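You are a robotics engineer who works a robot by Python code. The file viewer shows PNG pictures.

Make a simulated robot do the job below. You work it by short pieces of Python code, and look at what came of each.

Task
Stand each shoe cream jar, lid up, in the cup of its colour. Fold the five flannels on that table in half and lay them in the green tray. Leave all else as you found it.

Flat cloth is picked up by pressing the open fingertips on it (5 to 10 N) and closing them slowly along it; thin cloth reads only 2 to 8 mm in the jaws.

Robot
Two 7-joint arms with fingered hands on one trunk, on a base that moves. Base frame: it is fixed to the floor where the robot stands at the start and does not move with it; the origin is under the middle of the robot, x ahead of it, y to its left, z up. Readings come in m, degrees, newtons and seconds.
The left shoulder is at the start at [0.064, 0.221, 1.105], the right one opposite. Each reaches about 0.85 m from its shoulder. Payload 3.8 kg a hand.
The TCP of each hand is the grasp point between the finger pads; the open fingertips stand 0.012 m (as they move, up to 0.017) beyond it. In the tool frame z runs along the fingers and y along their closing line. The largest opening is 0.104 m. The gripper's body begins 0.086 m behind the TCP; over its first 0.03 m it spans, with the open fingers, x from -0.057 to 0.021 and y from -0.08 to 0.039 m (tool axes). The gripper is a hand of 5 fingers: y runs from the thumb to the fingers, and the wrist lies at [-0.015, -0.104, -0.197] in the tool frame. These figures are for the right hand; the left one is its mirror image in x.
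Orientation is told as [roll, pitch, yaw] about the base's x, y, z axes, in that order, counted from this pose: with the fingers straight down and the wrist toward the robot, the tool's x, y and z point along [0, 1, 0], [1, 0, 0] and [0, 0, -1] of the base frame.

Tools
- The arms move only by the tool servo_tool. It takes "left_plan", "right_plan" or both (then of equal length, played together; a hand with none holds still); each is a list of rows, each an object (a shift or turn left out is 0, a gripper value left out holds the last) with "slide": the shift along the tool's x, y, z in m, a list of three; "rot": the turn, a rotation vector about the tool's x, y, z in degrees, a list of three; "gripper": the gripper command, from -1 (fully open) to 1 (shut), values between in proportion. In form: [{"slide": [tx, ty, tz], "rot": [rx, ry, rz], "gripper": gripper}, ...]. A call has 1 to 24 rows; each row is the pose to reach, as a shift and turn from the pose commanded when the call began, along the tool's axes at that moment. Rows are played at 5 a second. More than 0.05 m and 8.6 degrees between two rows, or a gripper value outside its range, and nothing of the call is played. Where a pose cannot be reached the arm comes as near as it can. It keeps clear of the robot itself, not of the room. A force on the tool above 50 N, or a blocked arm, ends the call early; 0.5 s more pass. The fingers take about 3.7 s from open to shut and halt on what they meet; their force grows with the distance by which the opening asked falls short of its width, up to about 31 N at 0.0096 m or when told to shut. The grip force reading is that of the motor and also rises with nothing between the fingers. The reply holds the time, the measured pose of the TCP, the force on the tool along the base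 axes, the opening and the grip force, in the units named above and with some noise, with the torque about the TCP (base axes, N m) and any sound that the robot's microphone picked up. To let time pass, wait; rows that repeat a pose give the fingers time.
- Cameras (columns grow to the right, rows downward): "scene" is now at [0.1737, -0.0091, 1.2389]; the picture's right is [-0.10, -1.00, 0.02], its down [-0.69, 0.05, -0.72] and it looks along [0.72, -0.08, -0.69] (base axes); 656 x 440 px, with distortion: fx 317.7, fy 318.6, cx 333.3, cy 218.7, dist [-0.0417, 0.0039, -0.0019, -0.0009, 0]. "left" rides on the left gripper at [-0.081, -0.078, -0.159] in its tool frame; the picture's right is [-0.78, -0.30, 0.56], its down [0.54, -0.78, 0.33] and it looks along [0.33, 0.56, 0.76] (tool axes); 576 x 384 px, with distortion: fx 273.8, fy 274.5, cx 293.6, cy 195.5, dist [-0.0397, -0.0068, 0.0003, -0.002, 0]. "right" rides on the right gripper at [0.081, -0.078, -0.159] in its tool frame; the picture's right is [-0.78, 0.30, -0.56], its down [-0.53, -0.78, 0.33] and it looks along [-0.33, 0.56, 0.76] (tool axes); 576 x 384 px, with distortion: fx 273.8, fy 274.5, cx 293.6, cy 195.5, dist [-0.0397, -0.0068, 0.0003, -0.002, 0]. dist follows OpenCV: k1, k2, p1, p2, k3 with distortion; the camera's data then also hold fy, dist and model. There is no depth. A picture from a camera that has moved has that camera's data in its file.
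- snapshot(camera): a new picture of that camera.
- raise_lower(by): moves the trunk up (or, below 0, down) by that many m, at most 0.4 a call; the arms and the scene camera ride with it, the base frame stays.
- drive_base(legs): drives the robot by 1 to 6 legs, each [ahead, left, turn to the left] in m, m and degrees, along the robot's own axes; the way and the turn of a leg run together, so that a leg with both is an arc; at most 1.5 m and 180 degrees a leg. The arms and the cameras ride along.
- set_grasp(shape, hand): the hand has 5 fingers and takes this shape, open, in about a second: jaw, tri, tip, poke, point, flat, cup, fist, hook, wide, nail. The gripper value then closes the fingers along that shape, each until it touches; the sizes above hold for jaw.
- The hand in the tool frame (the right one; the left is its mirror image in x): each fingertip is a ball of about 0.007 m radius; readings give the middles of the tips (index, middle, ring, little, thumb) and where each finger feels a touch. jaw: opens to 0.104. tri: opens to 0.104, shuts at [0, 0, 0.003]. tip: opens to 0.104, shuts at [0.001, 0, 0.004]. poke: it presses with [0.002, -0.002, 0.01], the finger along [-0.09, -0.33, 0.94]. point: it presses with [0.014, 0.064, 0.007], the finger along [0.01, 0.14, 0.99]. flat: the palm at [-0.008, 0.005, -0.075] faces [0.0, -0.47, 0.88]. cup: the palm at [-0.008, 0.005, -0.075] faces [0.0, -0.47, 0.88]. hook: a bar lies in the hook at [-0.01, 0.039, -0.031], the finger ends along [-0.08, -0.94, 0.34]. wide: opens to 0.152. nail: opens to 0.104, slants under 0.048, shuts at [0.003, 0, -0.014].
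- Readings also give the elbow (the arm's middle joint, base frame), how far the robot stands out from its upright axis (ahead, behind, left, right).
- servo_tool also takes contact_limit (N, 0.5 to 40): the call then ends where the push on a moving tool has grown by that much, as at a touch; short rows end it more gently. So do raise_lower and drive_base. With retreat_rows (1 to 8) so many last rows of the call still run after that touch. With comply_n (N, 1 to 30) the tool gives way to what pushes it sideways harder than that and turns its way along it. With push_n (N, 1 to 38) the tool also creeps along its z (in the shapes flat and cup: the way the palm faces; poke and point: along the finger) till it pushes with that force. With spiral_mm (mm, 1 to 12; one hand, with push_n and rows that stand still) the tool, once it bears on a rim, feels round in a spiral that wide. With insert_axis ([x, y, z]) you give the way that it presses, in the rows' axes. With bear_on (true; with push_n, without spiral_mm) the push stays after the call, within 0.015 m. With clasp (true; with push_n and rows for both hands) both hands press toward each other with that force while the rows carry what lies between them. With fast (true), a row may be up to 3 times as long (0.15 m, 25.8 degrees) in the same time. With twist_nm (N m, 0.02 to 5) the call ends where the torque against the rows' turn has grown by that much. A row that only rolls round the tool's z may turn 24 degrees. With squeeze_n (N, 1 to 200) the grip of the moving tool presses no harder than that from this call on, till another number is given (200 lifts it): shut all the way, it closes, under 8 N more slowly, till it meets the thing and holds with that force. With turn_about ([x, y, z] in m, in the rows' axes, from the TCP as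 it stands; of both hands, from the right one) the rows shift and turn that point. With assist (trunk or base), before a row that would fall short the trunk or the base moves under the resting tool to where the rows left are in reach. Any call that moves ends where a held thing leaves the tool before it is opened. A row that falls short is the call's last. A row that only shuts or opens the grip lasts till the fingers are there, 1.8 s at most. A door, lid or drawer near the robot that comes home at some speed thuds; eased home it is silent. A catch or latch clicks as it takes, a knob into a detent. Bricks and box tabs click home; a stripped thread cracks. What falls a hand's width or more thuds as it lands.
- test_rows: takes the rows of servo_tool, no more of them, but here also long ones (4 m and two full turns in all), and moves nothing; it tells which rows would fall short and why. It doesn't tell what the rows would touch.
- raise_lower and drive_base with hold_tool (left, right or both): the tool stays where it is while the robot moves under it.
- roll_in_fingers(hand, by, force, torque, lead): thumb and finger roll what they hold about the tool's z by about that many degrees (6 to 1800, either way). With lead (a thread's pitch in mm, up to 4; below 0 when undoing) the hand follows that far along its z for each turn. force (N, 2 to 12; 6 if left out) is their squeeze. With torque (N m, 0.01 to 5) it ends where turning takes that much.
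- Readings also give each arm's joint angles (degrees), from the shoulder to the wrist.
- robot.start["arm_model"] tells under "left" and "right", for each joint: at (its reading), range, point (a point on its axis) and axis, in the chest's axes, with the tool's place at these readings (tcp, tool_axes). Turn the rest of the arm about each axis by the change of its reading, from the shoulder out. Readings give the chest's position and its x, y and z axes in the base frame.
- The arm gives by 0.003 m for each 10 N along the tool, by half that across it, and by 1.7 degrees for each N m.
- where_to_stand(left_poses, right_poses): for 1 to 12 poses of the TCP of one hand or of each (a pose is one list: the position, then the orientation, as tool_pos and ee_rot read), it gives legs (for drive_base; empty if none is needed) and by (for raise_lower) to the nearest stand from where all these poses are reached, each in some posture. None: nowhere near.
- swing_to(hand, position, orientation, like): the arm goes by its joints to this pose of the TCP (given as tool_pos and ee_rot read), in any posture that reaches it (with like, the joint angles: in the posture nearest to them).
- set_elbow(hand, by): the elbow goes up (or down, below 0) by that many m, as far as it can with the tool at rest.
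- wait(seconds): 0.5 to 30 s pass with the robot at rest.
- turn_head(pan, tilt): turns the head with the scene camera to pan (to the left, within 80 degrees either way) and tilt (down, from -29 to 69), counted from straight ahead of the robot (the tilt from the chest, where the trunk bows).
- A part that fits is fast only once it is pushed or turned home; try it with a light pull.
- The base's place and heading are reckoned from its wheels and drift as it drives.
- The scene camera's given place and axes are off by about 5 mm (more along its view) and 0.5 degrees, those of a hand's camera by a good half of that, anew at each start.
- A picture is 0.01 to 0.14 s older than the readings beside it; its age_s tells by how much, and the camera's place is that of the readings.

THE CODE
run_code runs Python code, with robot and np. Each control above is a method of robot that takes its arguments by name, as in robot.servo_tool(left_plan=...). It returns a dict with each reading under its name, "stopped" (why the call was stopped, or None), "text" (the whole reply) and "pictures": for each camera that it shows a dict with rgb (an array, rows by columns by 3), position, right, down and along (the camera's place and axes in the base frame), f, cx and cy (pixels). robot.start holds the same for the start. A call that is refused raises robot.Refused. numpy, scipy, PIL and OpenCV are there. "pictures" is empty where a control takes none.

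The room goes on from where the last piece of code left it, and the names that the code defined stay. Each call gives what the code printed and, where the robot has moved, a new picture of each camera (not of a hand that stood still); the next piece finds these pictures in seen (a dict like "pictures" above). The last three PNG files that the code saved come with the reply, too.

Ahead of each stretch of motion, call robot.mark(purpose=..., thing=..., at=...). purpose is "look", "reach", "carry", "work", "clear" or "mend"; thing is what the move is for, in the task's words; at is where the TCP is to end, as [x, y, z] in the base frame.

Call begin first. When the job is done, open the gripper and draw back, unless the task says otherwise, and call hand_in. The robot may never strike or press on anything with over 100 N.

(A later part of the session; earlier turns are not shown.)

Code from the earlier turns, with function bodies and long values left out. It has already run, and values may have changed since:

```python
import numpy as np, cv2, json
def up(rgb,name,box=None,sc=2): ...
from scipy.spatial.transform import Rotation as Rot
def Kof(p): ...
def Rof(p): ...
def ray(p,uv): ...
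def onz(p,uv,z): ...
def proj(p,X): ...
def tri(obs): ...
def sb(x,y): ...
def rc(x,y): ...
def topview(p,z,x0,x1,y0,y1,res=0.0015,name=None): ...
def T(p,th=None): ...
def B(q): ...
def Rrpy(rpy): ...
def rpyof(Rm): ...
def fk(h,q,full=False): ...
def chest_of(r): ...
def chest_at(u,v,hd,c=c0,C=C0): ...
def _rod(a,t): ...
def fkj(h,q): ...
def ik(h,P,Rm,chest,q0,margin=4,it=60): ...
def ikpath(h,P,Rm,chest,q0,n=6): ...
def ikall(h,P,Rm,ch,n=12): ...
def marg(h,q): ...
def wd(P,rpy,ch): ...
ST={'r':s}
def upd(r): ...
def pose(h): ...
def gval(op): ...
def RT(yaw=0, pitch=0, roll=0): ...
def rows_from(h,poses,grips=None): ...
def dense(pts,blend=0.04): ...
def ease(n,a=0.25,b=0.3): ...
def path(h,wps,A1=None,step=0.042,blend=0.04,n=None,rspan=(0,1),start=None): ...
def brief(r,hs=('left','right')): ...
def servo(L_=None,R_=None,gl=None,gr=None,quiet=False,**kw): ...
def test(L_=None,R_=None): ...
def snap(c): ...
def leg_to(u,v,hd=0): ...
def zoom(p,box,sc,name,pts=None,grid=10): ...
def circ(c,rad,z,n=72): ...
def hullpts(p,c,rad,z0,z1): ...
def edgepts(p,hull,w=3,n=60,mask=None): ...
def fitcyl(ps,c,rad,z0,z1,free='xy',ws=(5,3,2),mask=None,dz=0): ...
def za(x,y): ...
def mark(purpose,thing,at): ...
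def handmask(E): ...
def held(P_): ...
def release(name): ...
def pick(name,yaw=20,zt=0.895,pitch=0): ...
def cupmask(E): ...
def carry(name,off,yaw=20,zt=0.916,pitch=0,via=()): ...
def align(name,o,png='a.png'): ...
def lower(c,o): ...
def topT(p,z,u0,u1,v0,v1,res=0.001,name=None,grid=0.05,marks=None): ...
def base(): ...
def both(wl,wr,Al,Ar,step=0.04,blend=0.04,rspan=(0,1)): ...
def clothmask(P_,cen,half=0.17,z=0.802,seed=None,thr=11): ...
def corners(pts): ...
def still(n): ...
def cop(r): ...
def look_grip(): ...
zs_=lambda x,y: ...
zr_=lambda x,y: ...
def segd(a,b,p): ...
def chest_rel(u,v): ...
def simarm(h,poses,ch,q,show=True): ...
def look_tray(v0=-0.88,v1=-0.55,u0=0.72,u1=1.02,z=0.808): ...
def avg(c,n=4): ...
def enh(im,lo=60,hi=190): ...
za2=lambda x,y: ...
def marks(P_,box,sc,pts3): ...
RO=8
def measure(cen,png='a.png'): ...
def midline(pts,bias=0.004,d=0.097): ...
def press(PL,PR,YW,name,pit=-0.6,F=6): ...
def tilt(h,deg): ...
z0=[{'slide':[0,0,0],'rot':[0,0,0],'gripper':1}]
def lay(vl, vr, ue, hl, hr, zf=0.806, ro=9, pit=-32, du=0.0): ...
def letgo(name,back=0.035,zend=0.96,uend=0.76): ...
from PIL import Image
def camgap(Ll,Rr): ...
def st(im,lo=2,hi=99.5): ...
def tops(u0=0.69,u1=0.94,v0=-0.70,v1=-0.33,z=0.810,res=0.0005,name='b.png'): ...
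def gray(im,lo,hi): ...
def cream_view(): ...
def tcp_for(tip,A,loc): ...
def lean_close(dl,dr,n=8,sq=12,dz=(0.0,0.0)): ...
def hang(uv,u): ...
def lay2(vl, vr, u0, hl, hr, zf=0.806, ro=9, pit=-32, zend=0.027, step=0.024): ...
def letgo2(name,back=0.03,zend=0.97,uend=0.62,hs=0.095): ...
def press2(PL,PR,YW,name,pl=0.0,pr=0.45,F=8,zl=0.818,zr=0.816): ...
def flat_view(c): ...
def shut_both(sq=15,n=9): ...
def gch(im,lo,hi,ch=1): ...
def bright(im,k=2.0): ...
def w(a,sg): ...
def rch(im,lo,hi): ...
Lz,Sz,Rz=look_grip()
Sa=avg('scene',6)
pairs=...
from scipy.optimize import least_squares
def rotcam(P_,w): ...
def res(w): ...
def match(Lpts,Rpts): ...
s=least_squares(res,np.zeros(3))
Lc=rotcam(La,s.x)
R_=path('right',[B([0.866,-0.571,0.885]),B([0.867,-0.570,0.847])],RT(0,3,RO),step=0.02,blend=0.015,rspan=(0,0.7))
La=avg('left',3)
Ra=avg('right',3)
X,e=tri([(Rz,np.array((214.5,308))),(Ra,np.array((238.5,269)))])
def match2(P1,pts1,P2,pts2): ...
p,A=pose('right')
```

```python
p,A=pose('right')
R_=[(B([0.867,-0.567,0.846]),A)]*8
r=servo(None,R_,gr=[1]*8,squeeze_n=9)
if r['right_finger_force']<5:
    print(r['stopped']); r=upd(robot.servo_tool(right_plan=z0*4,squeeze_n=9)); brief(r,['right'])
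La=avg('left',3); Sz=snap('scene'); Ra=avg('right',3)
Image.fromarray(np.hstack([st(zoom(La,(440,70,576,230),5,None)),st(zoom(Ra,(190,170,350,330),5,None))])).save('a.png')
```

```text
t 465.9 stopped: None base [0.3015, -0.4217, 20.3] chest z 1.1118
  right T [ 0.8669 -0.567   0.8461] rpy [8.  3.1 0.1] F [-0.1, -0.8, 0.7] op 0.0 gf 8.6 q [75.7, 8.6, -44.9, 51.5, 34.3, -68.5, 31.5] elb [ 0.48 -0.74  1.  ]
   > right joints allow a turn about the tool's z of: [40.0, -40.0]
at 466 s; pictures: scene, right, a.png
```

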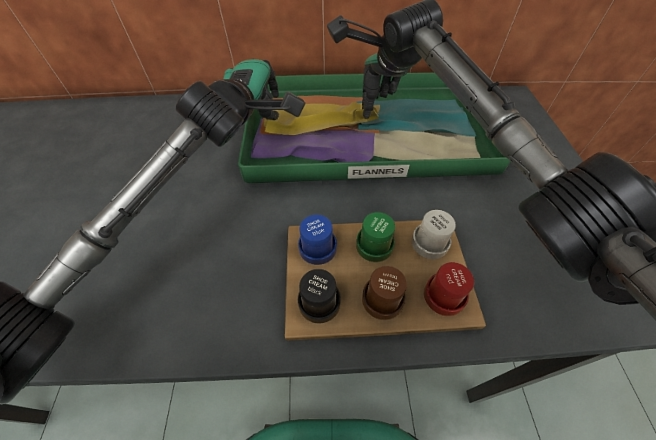

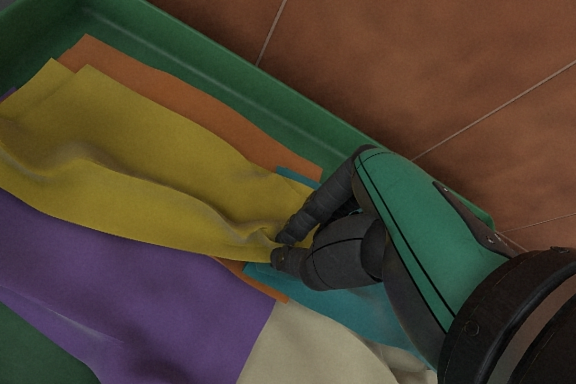

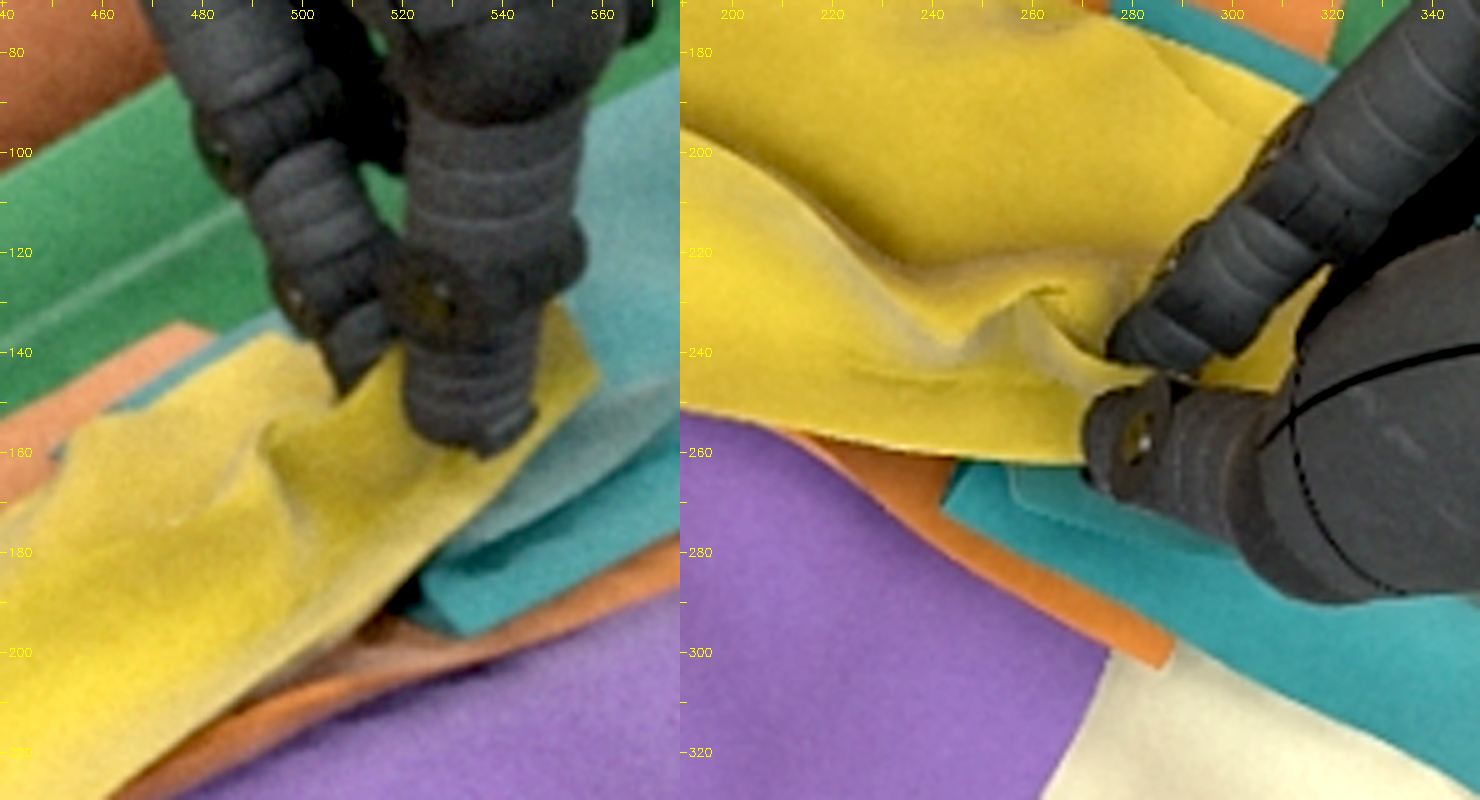

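```python
mark("mend","yellow flannel",B([0.842,-0.567,0.846]))
R_=path('right',[B([0.872,-0.569,0.868]),B([0.856,-0.569,0.869]),B([0.842,-0.568,0.848])],RT(0,8,RO),step=0.011,blend=0.008)
print(len(R_)); r=servo(None,R_)
La=avg('left',3); Sz=snap('scene'); Ra=avg('right',3)
Image.fromarray(np.hstack([st(zoom(La,(440,70,576,230),5,None)),st(zoom(Ra,(190,150,350,310),5,None))])).save('a.png')
Image.fromarray(topT(Ra,0.818,0.79,0.99,-0.64,-0.33,res=0.0004,marks=[T(pose('right')[0])])).save('b.png')
```

```text
7
t 467.9 stopped: None base [0.3015, -0.4217, 20.3] chest z 1.1119
  right T [ 0.8418 -0.5678  0.8481] rpy [ 8.   8.1 -0. ] F [0.2, -0.9, 0.6] op 0.0 gf 8.8 q [74.6, 9.9, -43.9, 56.0, 35.9, -75.6, 32.4] elb [ 0.47 -0.75  0.99]
   > right joints allow a turn about the tool's z of: [50.0, -50.0]
at 468 s; pictures: scene, right, a.png, b.png
```

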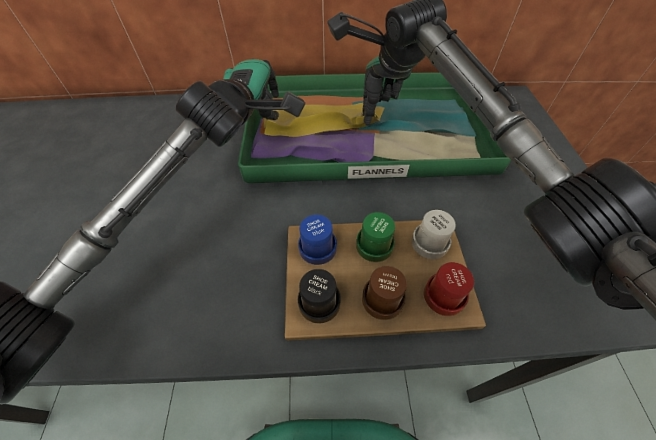

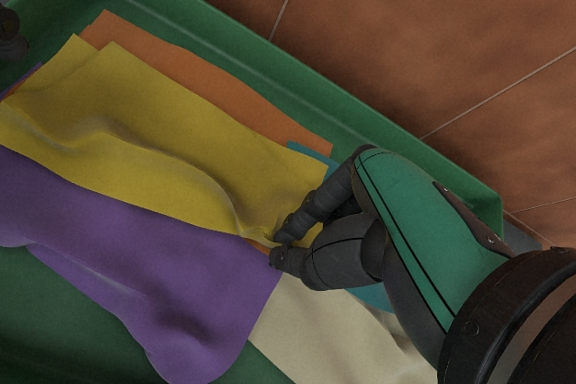

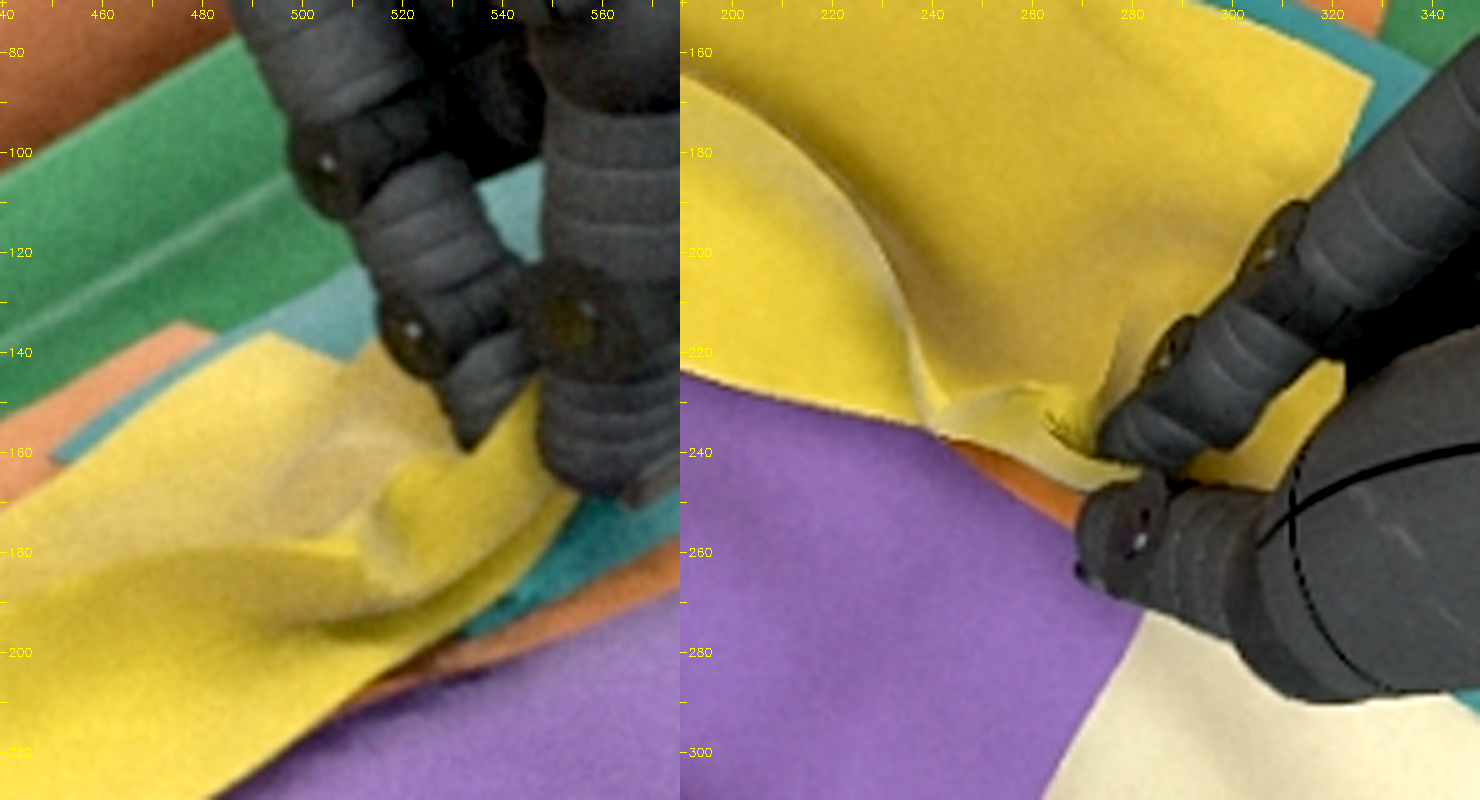

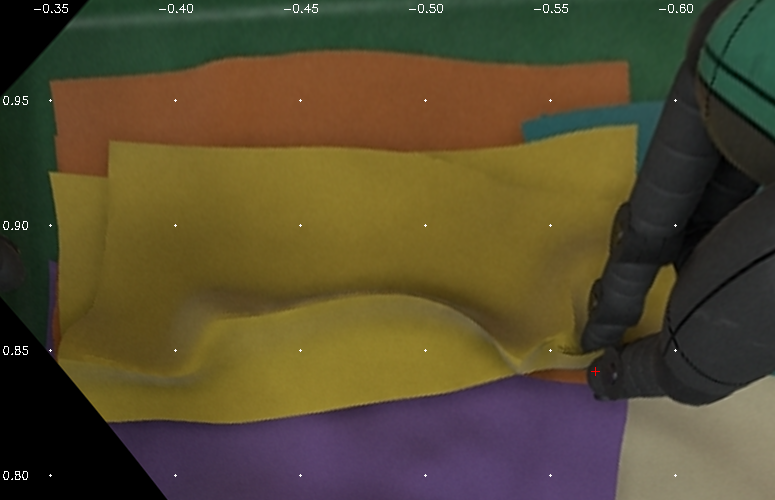

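```python
mark("mend","yellow flannel",B([0.868,-0.567,0.88]))
A=RT(0,6,RO)
pts=[[0.847,-0.5675,0.850],[0.856,-0.567,0.852],[0.864,-0.566,0.853],[0.868,-0.566,0.853],[0.868,-0.566,0.853],[0.868,-0.566,0.854],[0.868,-0.566,0.857],[0.868,-0.566,0.864],[0.868,-0.566,0.875],[0.868,-0.566,0.884]]
G=gval(0.03)
r=servo(None,[(B(q),A) for q in pts],gr=[None]*4+[G]*6)
La=avg('left',3); Sz=snap('scene'); Ra=avg('right',3)
Image.fromarray(np.hstack([st(zoom(La,(440,90,576,250),5,None)),st(zoom(Ra,(190,160,350,320),5,None))])).save('a.png')
Image.fromarray(topT(Ra,0.818,0.79,0.99,-0.64,-0.33,res=0.0004,marks=[T(pose('right')[0])])).save('b.png')
```

```text
t 470.8 stopped: None base [0.3015, -0.4217, 20.3] chest z 1.1119
  right T [ 0.8684 -0.5664  0.8844] rpy [ 8.   6.1 -0. ] F [0.5, -1.0, 0.3] op 0.0296 gf 0.0 q [81.1, 6.0, -42.7, 46.5, 35.9, -73.7, 29.0] elb [ 0.49 -0.73  1.03]
   > right joints allow a turn about the tool's z of: [40.0, -40.0]
at 471 s; pictures: scene, right, a.png, b.png
```

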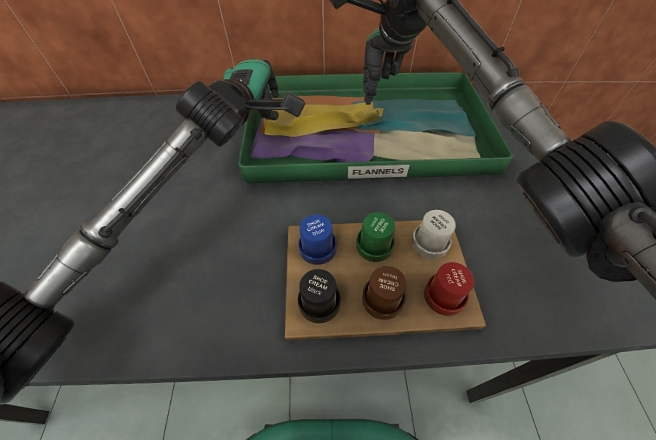

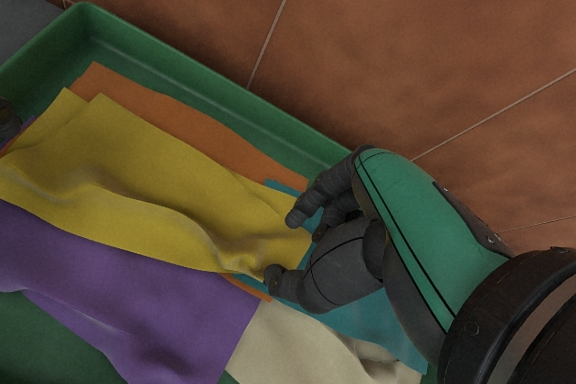

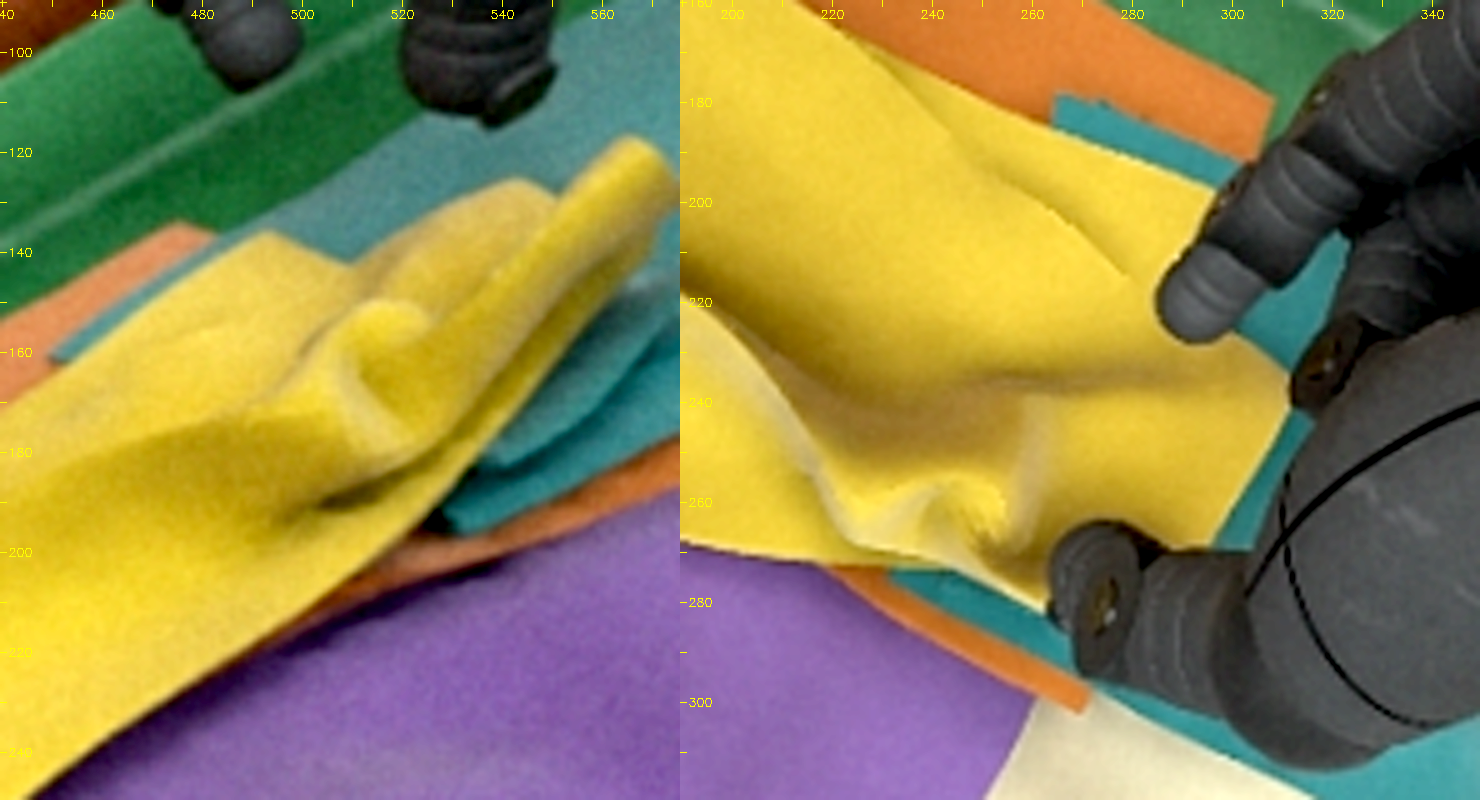

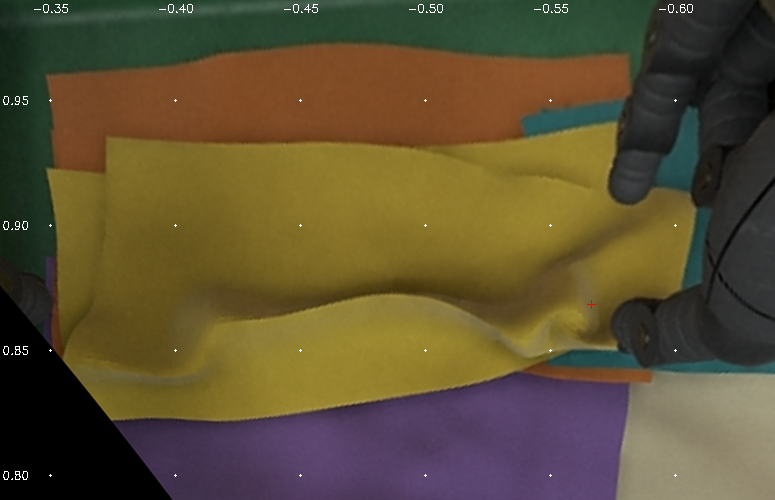

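```python
La=avg('left',6); Ra=avg('right',6); Sa=avg('scene',6); Lc=rotcam(La,s.x)
def hp(im,k=1.5):
    f=im.astype(float); b=cv2.GaussianBlur(f,(0,0),25); return np.clip(b+ (f-b)*k,0,255).astype(np.uint8)
Image.fromarray(hp(st(zoom(La,(440,105,576,215),10,None)),2)).save('a.png')
Image.fromarray(hp(st(zoom(Ra,(205,170,335,300),9,None)),2)).save('b.png')
Image.fromarray(hp(st(zoom(Sa,(320,90,400,140),14,None)),1.5)).save('c.png')
```

```text
at 471 s; pictures: a.png, b.png, c.png
```

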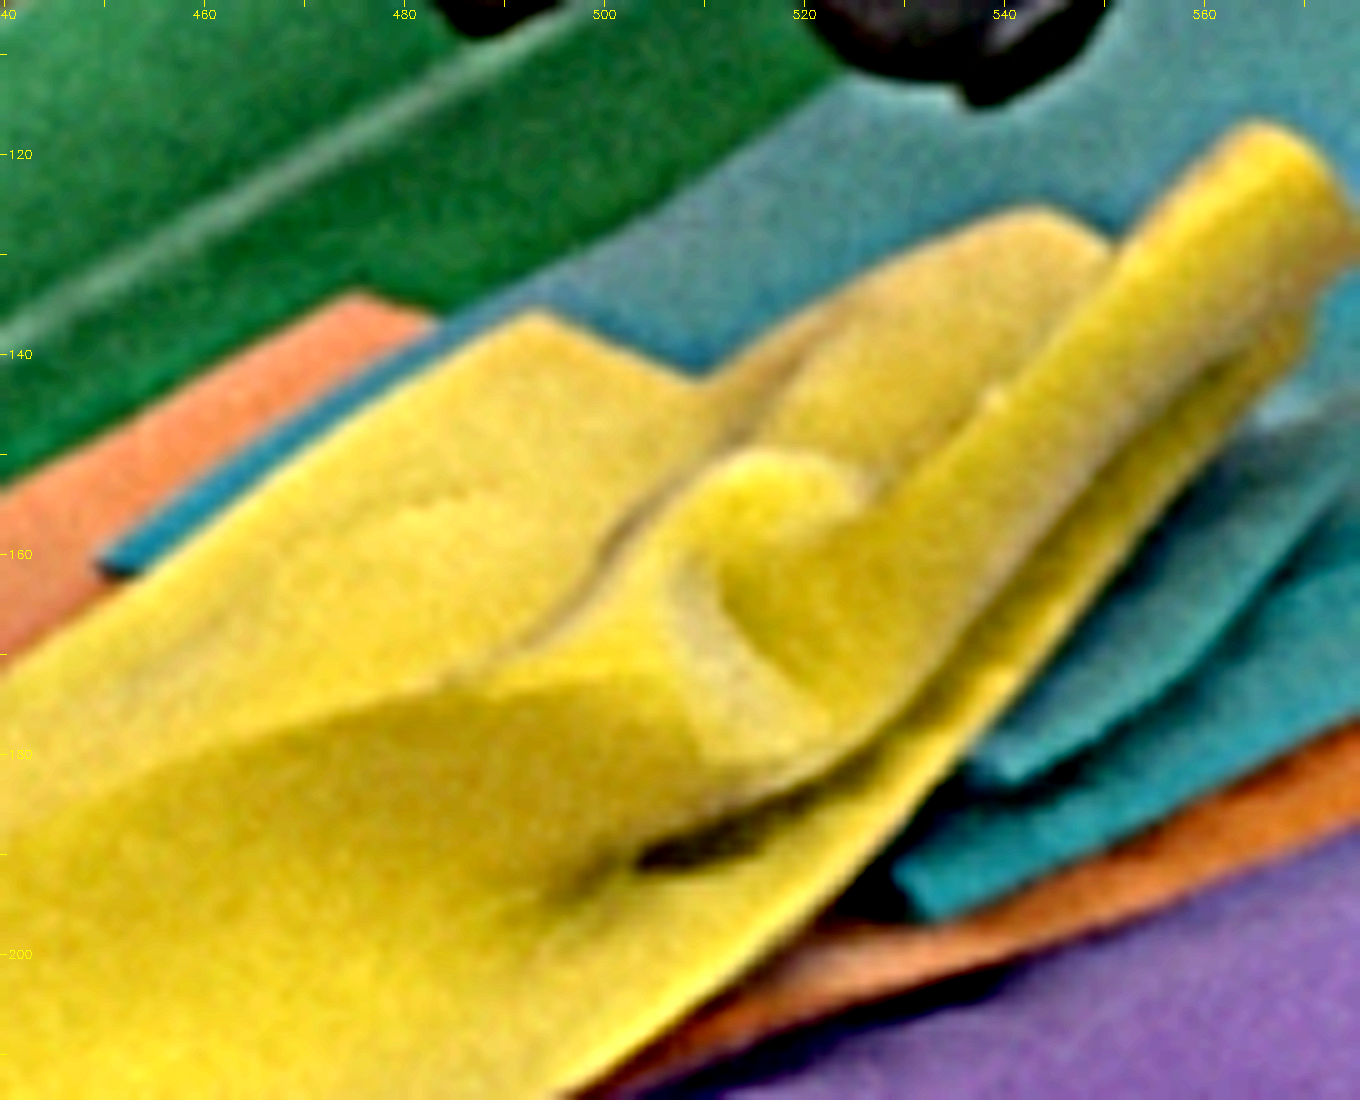

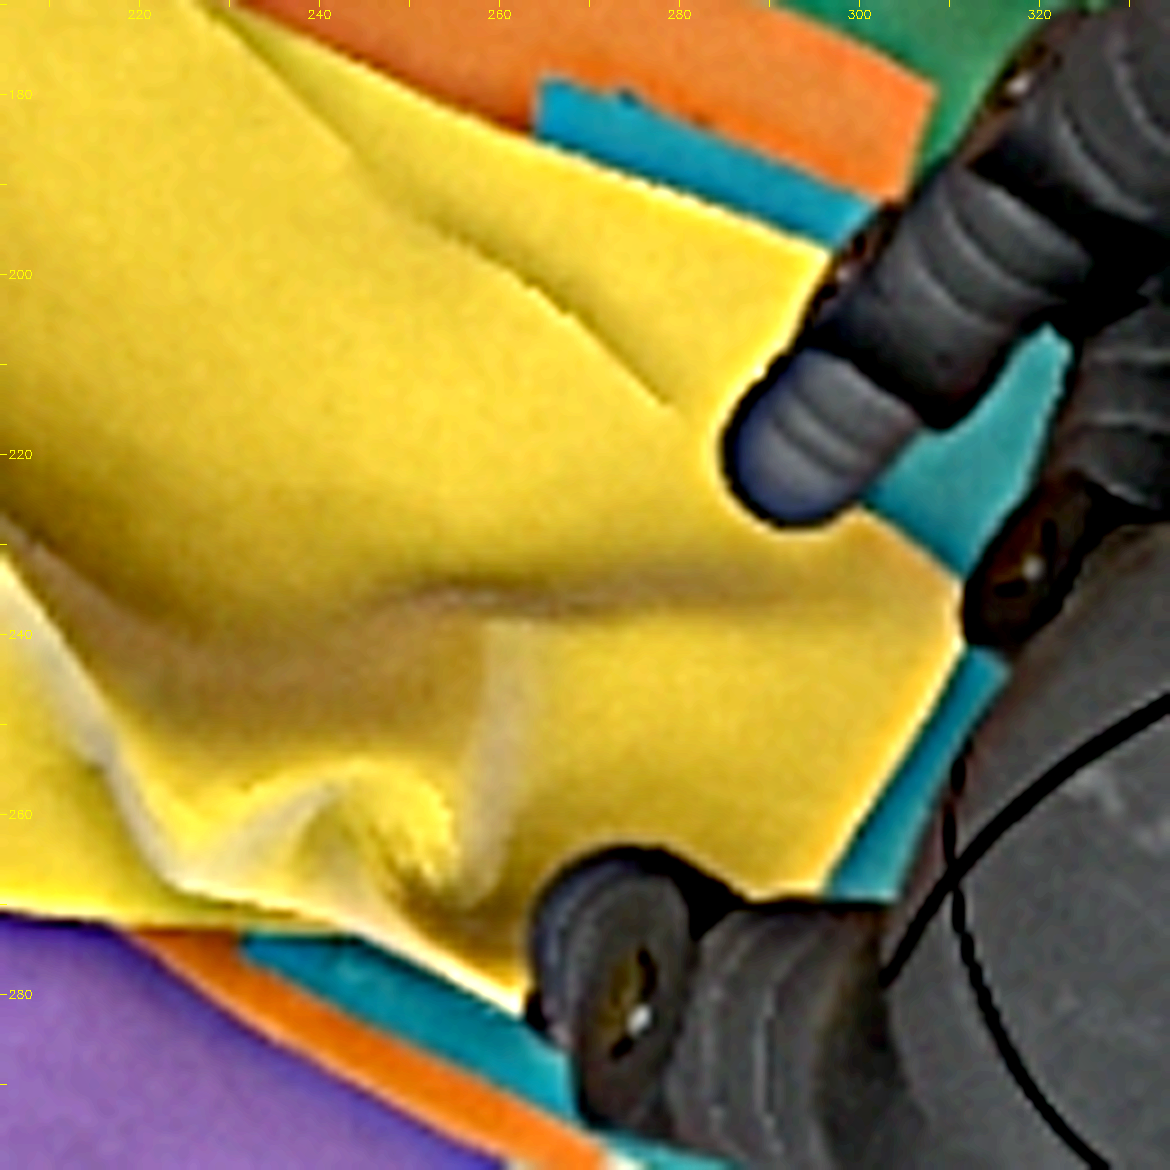

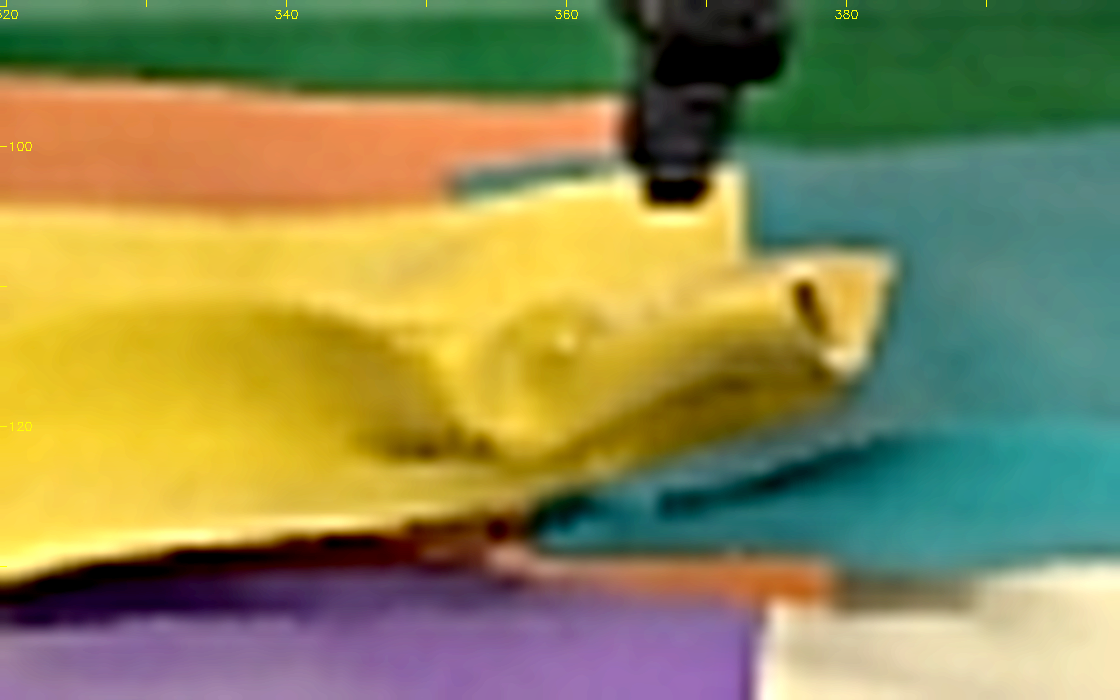

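```python
def t3(nm,*o):
    X,e=tri([(P_,np.array(q,float)) for P_,q in o]); print(nm,np.round(T(X),4),e)
t3('top corner',(Lc,(543,125.5)),(Ra,(311,235)))
t3('top corner',(Sa,(383.5,108)),(Ra,(311,235)))
t3('lip end',(Lc,(565,116.5)),(Sa,(376,109)))
t3('kink',(Lc,(512,151)),(Ra,(243,255)))
t3('nose',(Lc,(510,182)),(Ra,(224,267)))
t3('teal FL',(Lc,(449.5,161)),(Ra,(264.5,178.5)))
print('top edge',[np.round(T(onz(Ra,np.array(q,float),0.82)),3) for q in [(228,171),(250,192),(268,205),(280,215),(301,226)]])
print('lip crest'); match2(Lc,[(527,155),(540,144),(552,130),(565,116.5)],Ra,[(248,270),(255,276),(262,281)])
print('bulge'); match2(Lc,[(510,184),(525,178),(535,168),(550,149),(565,136),(575,128)],Ra,[(235,270),(245,273),(255,278),(262,281)])
for z in (0.82,0.826): print('main',z,[np.round(T(onz(Lc,np.array(q,float),z))[:2],3) for q in [(497,214),(520,196),(537,179),(553,159),(569,141)]],[np.round(T(onz(Ra,np.array(q,float),z))[:2],3) for q in [(205,271),(230,273),(244,273.5)]])
print('hump',[np.round(T(onz(Ra,np.array(q,float),0.826)),3) for q in [(260,238),(280,238),(300,238)]])
```

```text
top corner [ 0.9072 -0.6067  0.8249] [array([-5.8,  2. ]), array([2.6, 3.7])]
top corner [ 0.912  -0.6062  0.8192] [array([-0.5,  0.2]), array([1. , 0.3])]
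lip end [ 0.8412 -0.5804  0.8667] [array([1.3, 2.3]), array([ 0.1, -0.9])]
kink [ 0.8543 -0.5468  0.8558] [array([-4.6,  1.3]), array([2.2, 3.1])]
nose [ 0.8443 -0.5378  0.8395] [array([-0.4,  0.1]), array([0.2, 0.3])]
teal FL [ 0.9442 -0.5386  0.8139] [array([-0.3,  0.1]), array([0.2, 0.3])]
top edge [array([ 0.928, -0.503,  0.82 ]), array([ 0.92 , -0.531,  0.82 ]), array([ 0.917, -0.552,  0.82 ]), array([ 0.914, -0.567,  0.82 ]), array([ 0.915, -0.591,  0.82 ])]
lip crest
   (248, 270) [ 0.848 -0.554  0.851] 3.7 [527. 155.]
   (255, 276) [ 0.846 -0.56   0.854] 0.1 [534. 149.]
   (262, 281) [ 0.844 -0.565  0.858] 0.0 [543. 141.]
bulge
   (235, 270) [ 0.847 -0.547  0.835] 0.1 [521. 179.]
   (245, 273) [ 0.848 -0.555  0.835] 0.4 [531. 172.]
   (255, 278) [ 0.847 -0.563  0.842] 0.2 [541. 160.]
   (262, 281) [ 0.846 -0.568  0.846] 0.6 [547. 152.]
main 0.82 [array([ 0.842, -0.522]), array([ 0.848, -0.544]), array([ 0.856, -0.564]), array([ 0.867, -0.586]), array([ 0.877, -0.609])] [array([ 0.838, -0.527]), array([ 0.845, -0.547]), array([ 0.85 , -0.558])]
main 0.826 [array([ 0.836, -0.52 ]), array([ 0.842, -0.541]), array([ 0.849, -0.56 ]), array([ 0.86 , -0.581]), array([ 0.87 , -0.603])] [array([ 0.837, -0.527]), array([ 0.844, -0.546]), array([ 0.849, -0.557])]
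hump [array([ 0.883, -0.557,  0.826]), array([ 0.891, -0.574,  0.826]), array([ 0.901, -0.593,  0.826])]
at 471 s; pictures: none, as the robot has not moved
```

```python
def two(ix,th,z,pit):
    ix,th=np.array(ix),np.array(th); d=ix-th; sep=np.linalg.norm(d); yaw=np.degrees(np.arctan2(d[1],d[0]))
    A=Rot.from_rotvec([0,0,np.radians(yaw)]).as_matrix()@RT(0,pit,RO)
    mid=B([*((ix+th)/2),z]); return mid-A@np.array([0,0,0.0035]),A,sep-0.015
p1,A1,o1=two((0.900,-0.596),(0.857,-0.620),0.826,-2); print(T(p1),o1)
mark("mend","yellow flannel",p1-[0,0,0.008])
R_=path('right',[p1+[0,0,0.045],p1],A1,step=0.018,blend=0.015,rspan=(0,0.6))
p2,A2,o2=two((0.936,-0.594),(0.857,-0.620),0.816,-2)
tx=robot.test_rows(right_plan=rows_from('right',R_+[(p2,A2)]))['text']; print(len(R_),tx[:300])
if tx.startswith('every'):
    servo(None,R_,gr=[gval(o1)]*len(R_),quiet=True)
    r=servo(None,[pose('right')]*5,push_n=4); cop(r)
    p,A=pose('right'); print([np.round(T(p+A@np.array(r['right_fingertips'][i])),3) for i in (0,4)])
    La=avg('left',3); Ra=avg('right',3)
    Image.fromarray(np.hstack([st(zoom(La,(440,70,576,230),5,None)),st(zoom(Ra,(190,160,350,320),5,None))])).save('a.png')
```

```text
[ 0.8786 -0.6085  0.8295] 0.03424428900898057
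9 every row is in reach
right fingertips at the last pose, as now bent (base frame): [[1.067, -0.249, 0.816], [1.055, -0.279, 0.865], [1.063, -0.294, 0.87], [1.069, -0.304, 0.875], [1.032, -0.277, 0.816]]
t 474.3 stopped: None base [0.3015, -0.4217, 20.3] chest z 1.1118
  right T [ 0.8782 -0.6071  0.8217] rpy [ 8.2 -2.  29. ] F [0.3, -0.7, 0.7] op 0.0328 gf 0.1 q [76.0, 9.5, -34.8, 37.2, 54.7, -60.4, -18.3] elb [ 0.48 -0.75  1.  ]
   > right joints allow a turn about the tool's z of: [70.0, -10.0]
left F [ 0.6919 -0.1459 -0.6   ] M [-0.0265 -0.0435 -0.04  ] cop u,v [-0.0599  0.0415]
right F [ 0.042  -0.7604  0.7   ] M [0.0769 0.0358 0.03  ] cop u,v [-0.0518  0.1218]
[array([ 0.899, -0.595,  0.818]), array([ 0.856, -0.619,  0.818])]
at 474 s; pictures: scene, right, a.png
```

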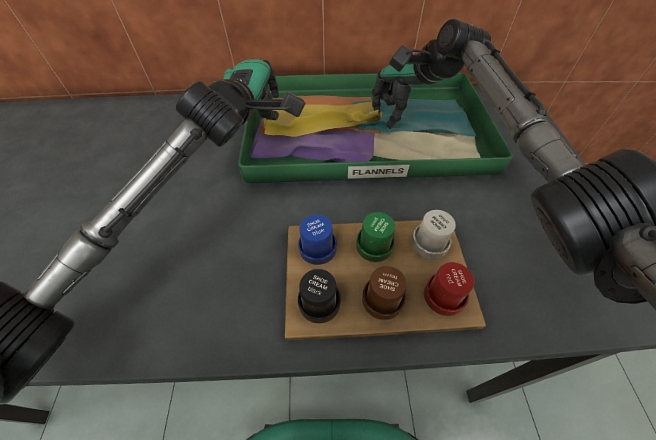

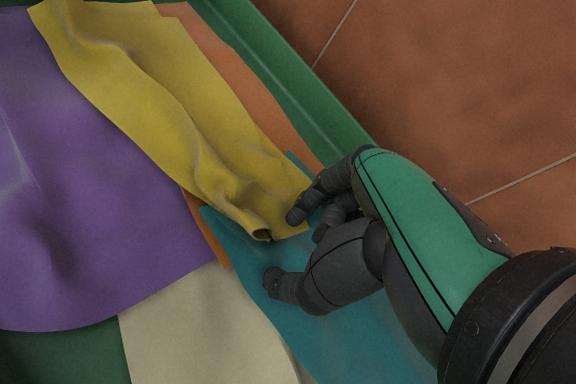

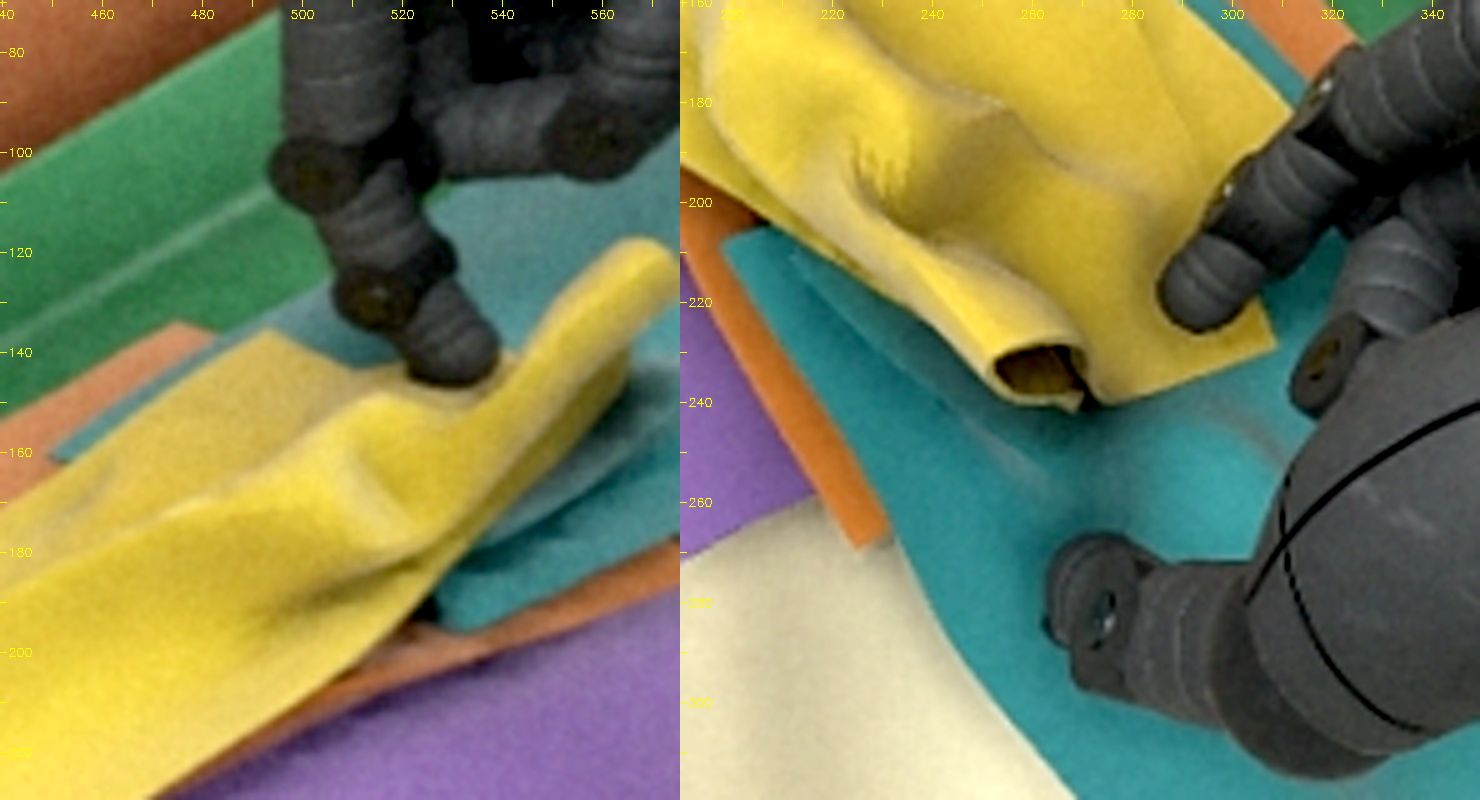

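```python
r=servo(None,[pose('right')]*5,push_n=4); cop(r)
p,A=pose('right'); tips=[T(p+A@np.array(r['right_fingertips'][i])) for i in (0,4)]; print(np.round(tips,4))
Ra=avg('right',2); La=avg('left',2)
Image.fromarray(np.hstack([st(zoom(La,(440,70,576,230),5,None)),st(zoom(Ra,(190,160,350,320),5,None))])).save('a.png')
```

```text
t 475.8 stopped: None base [0.3015, -0.4217, 20.3] chest z 1.1119
  right T [ 0.8779 -0.607   0.8193] rpy [ 8.2 -2.1 29. ] F [0.3, -0.7, 3.4] op 0.0331 gf 0.0 q [75.8, 9.5, -34.8, 37.3, 54.7, -60.1, -18.4] elb [ 0.48 -0.75  1.  ]
   > right joints allow a turn about the tool's z of: [70.0, -10.0]
left F [ 0.7858 -0.1802 -0.5   ] M [-0.0231 -0.0342 -0.03  ] cop u,v [-0.051   0.0422]
right F [ 0.042  -0.7604  3.4   ] M [0.0701 0.017  0.02  ] cop u,v [-0.0051  0.0231]
[[ 0.8986 -0.5952  0.8161]
 [ 0.8559 -0.6184  0.8153]]
at 476 s; pictures: scene, a.png
```

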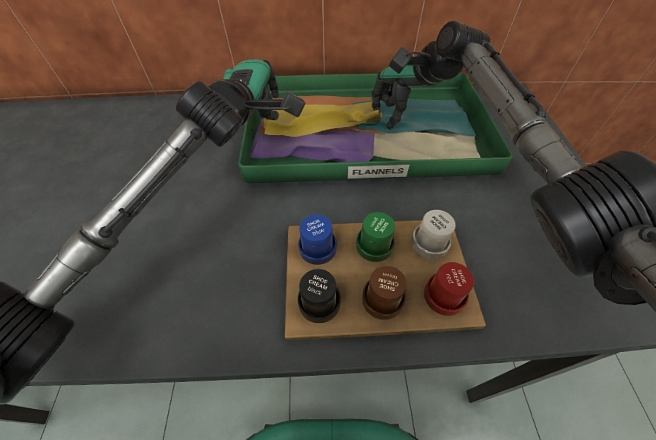

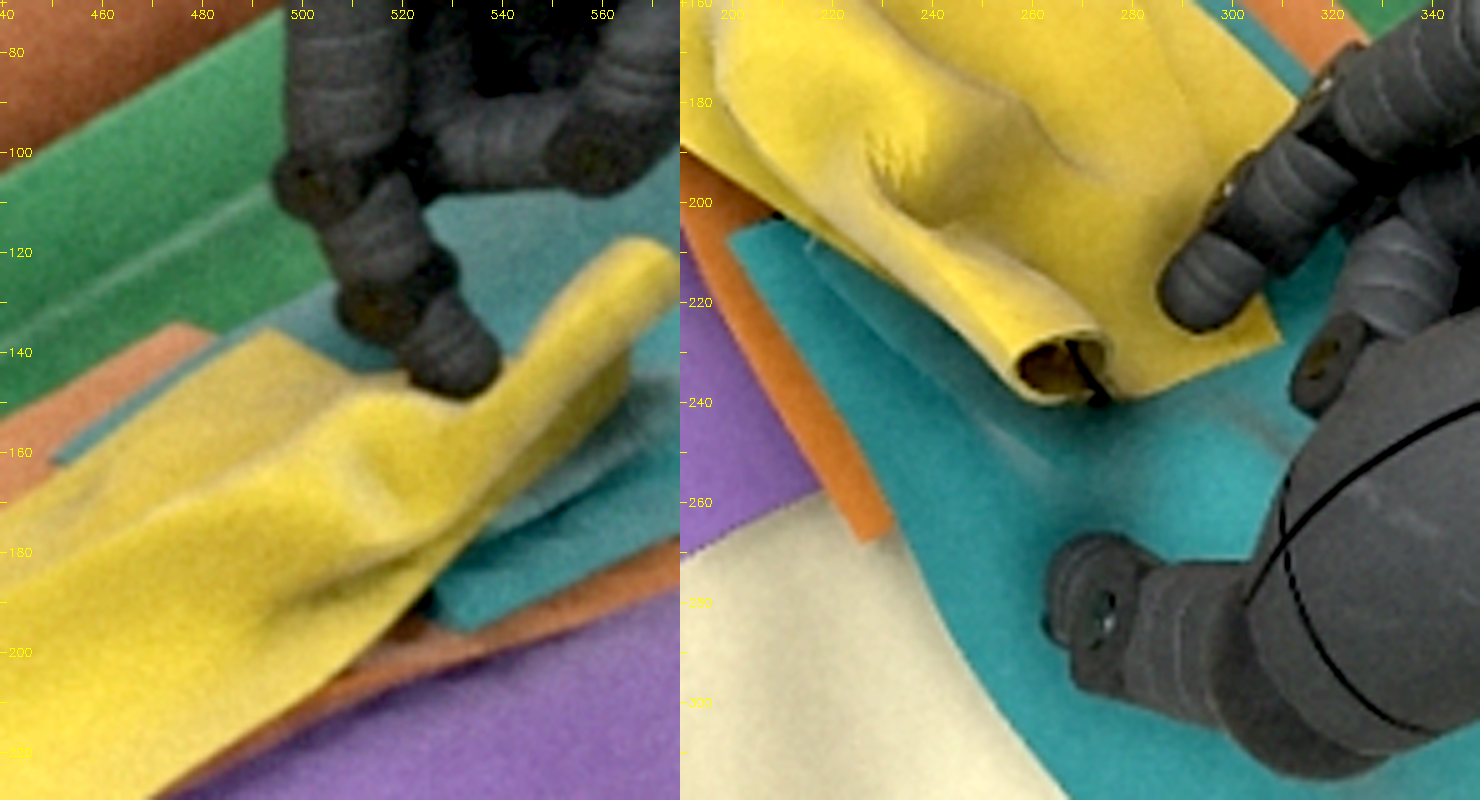

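```python
ix0,th0=tips[0][:2],tips[1][:2]; pm,Am,om=two(ix0,th0,0.816,-2); p,A=pose('right'); off=p-pm; o_now=ST['r']['right_opening']
R_=[];G_=[]
for f in np.linspace(0,1,8)[1:]:
    q,Aq,oq=two(ix0+f*np.array([0.036,0.002]),th0,0.816,-1.5); R_.append((q+off,Aq)); G_.append(gval(o_now+oq-om))
q,Aq=R_[-1]
for dz in (0,0.003,0.010,0.022,0.036,0.045): R_.append((q+[0,0,dz],Aq)); G_.append(G_[-1])
mark("mend","yellow flannel",R_[-1][0])
r=servo(None,R_,gr=G_)
La=avg('left',3); Ra=avg('right',3); Sz=snap('scene')
Image.fromarray(np.hstack([st(zoom(La,(440,70,576,230),5,None)),st(zoom(Ra,(190,170,350,330),5,None))])).save('a.png')
Image.fromarray(topT(Ra,0.818,0.79,0.99,-0.66,-0.33,res=0.0004,marks=[T(pose('right')[0])])).save('b.png')
```

```text
t 478.8 stopped: None base [0.3015, -0.4217, 20.3] chest z 1.1118
  right T [ 0.8953 -0.6054  0.8631] rpy [ 8.  -1.6 18.1] F [0.0, -0.6, 0.1] op 0.0655 gf 0.0 q [79.7, 8.6, -36.2, 38.7, 46.7, -61.5, -2.3] elb [ 0.48 -0.75  1.02]
   > right joints allow a turn about the tool's z of: [50.0, -10.0]
at 479 s; pictures: scene, right, a.png, b.png
```

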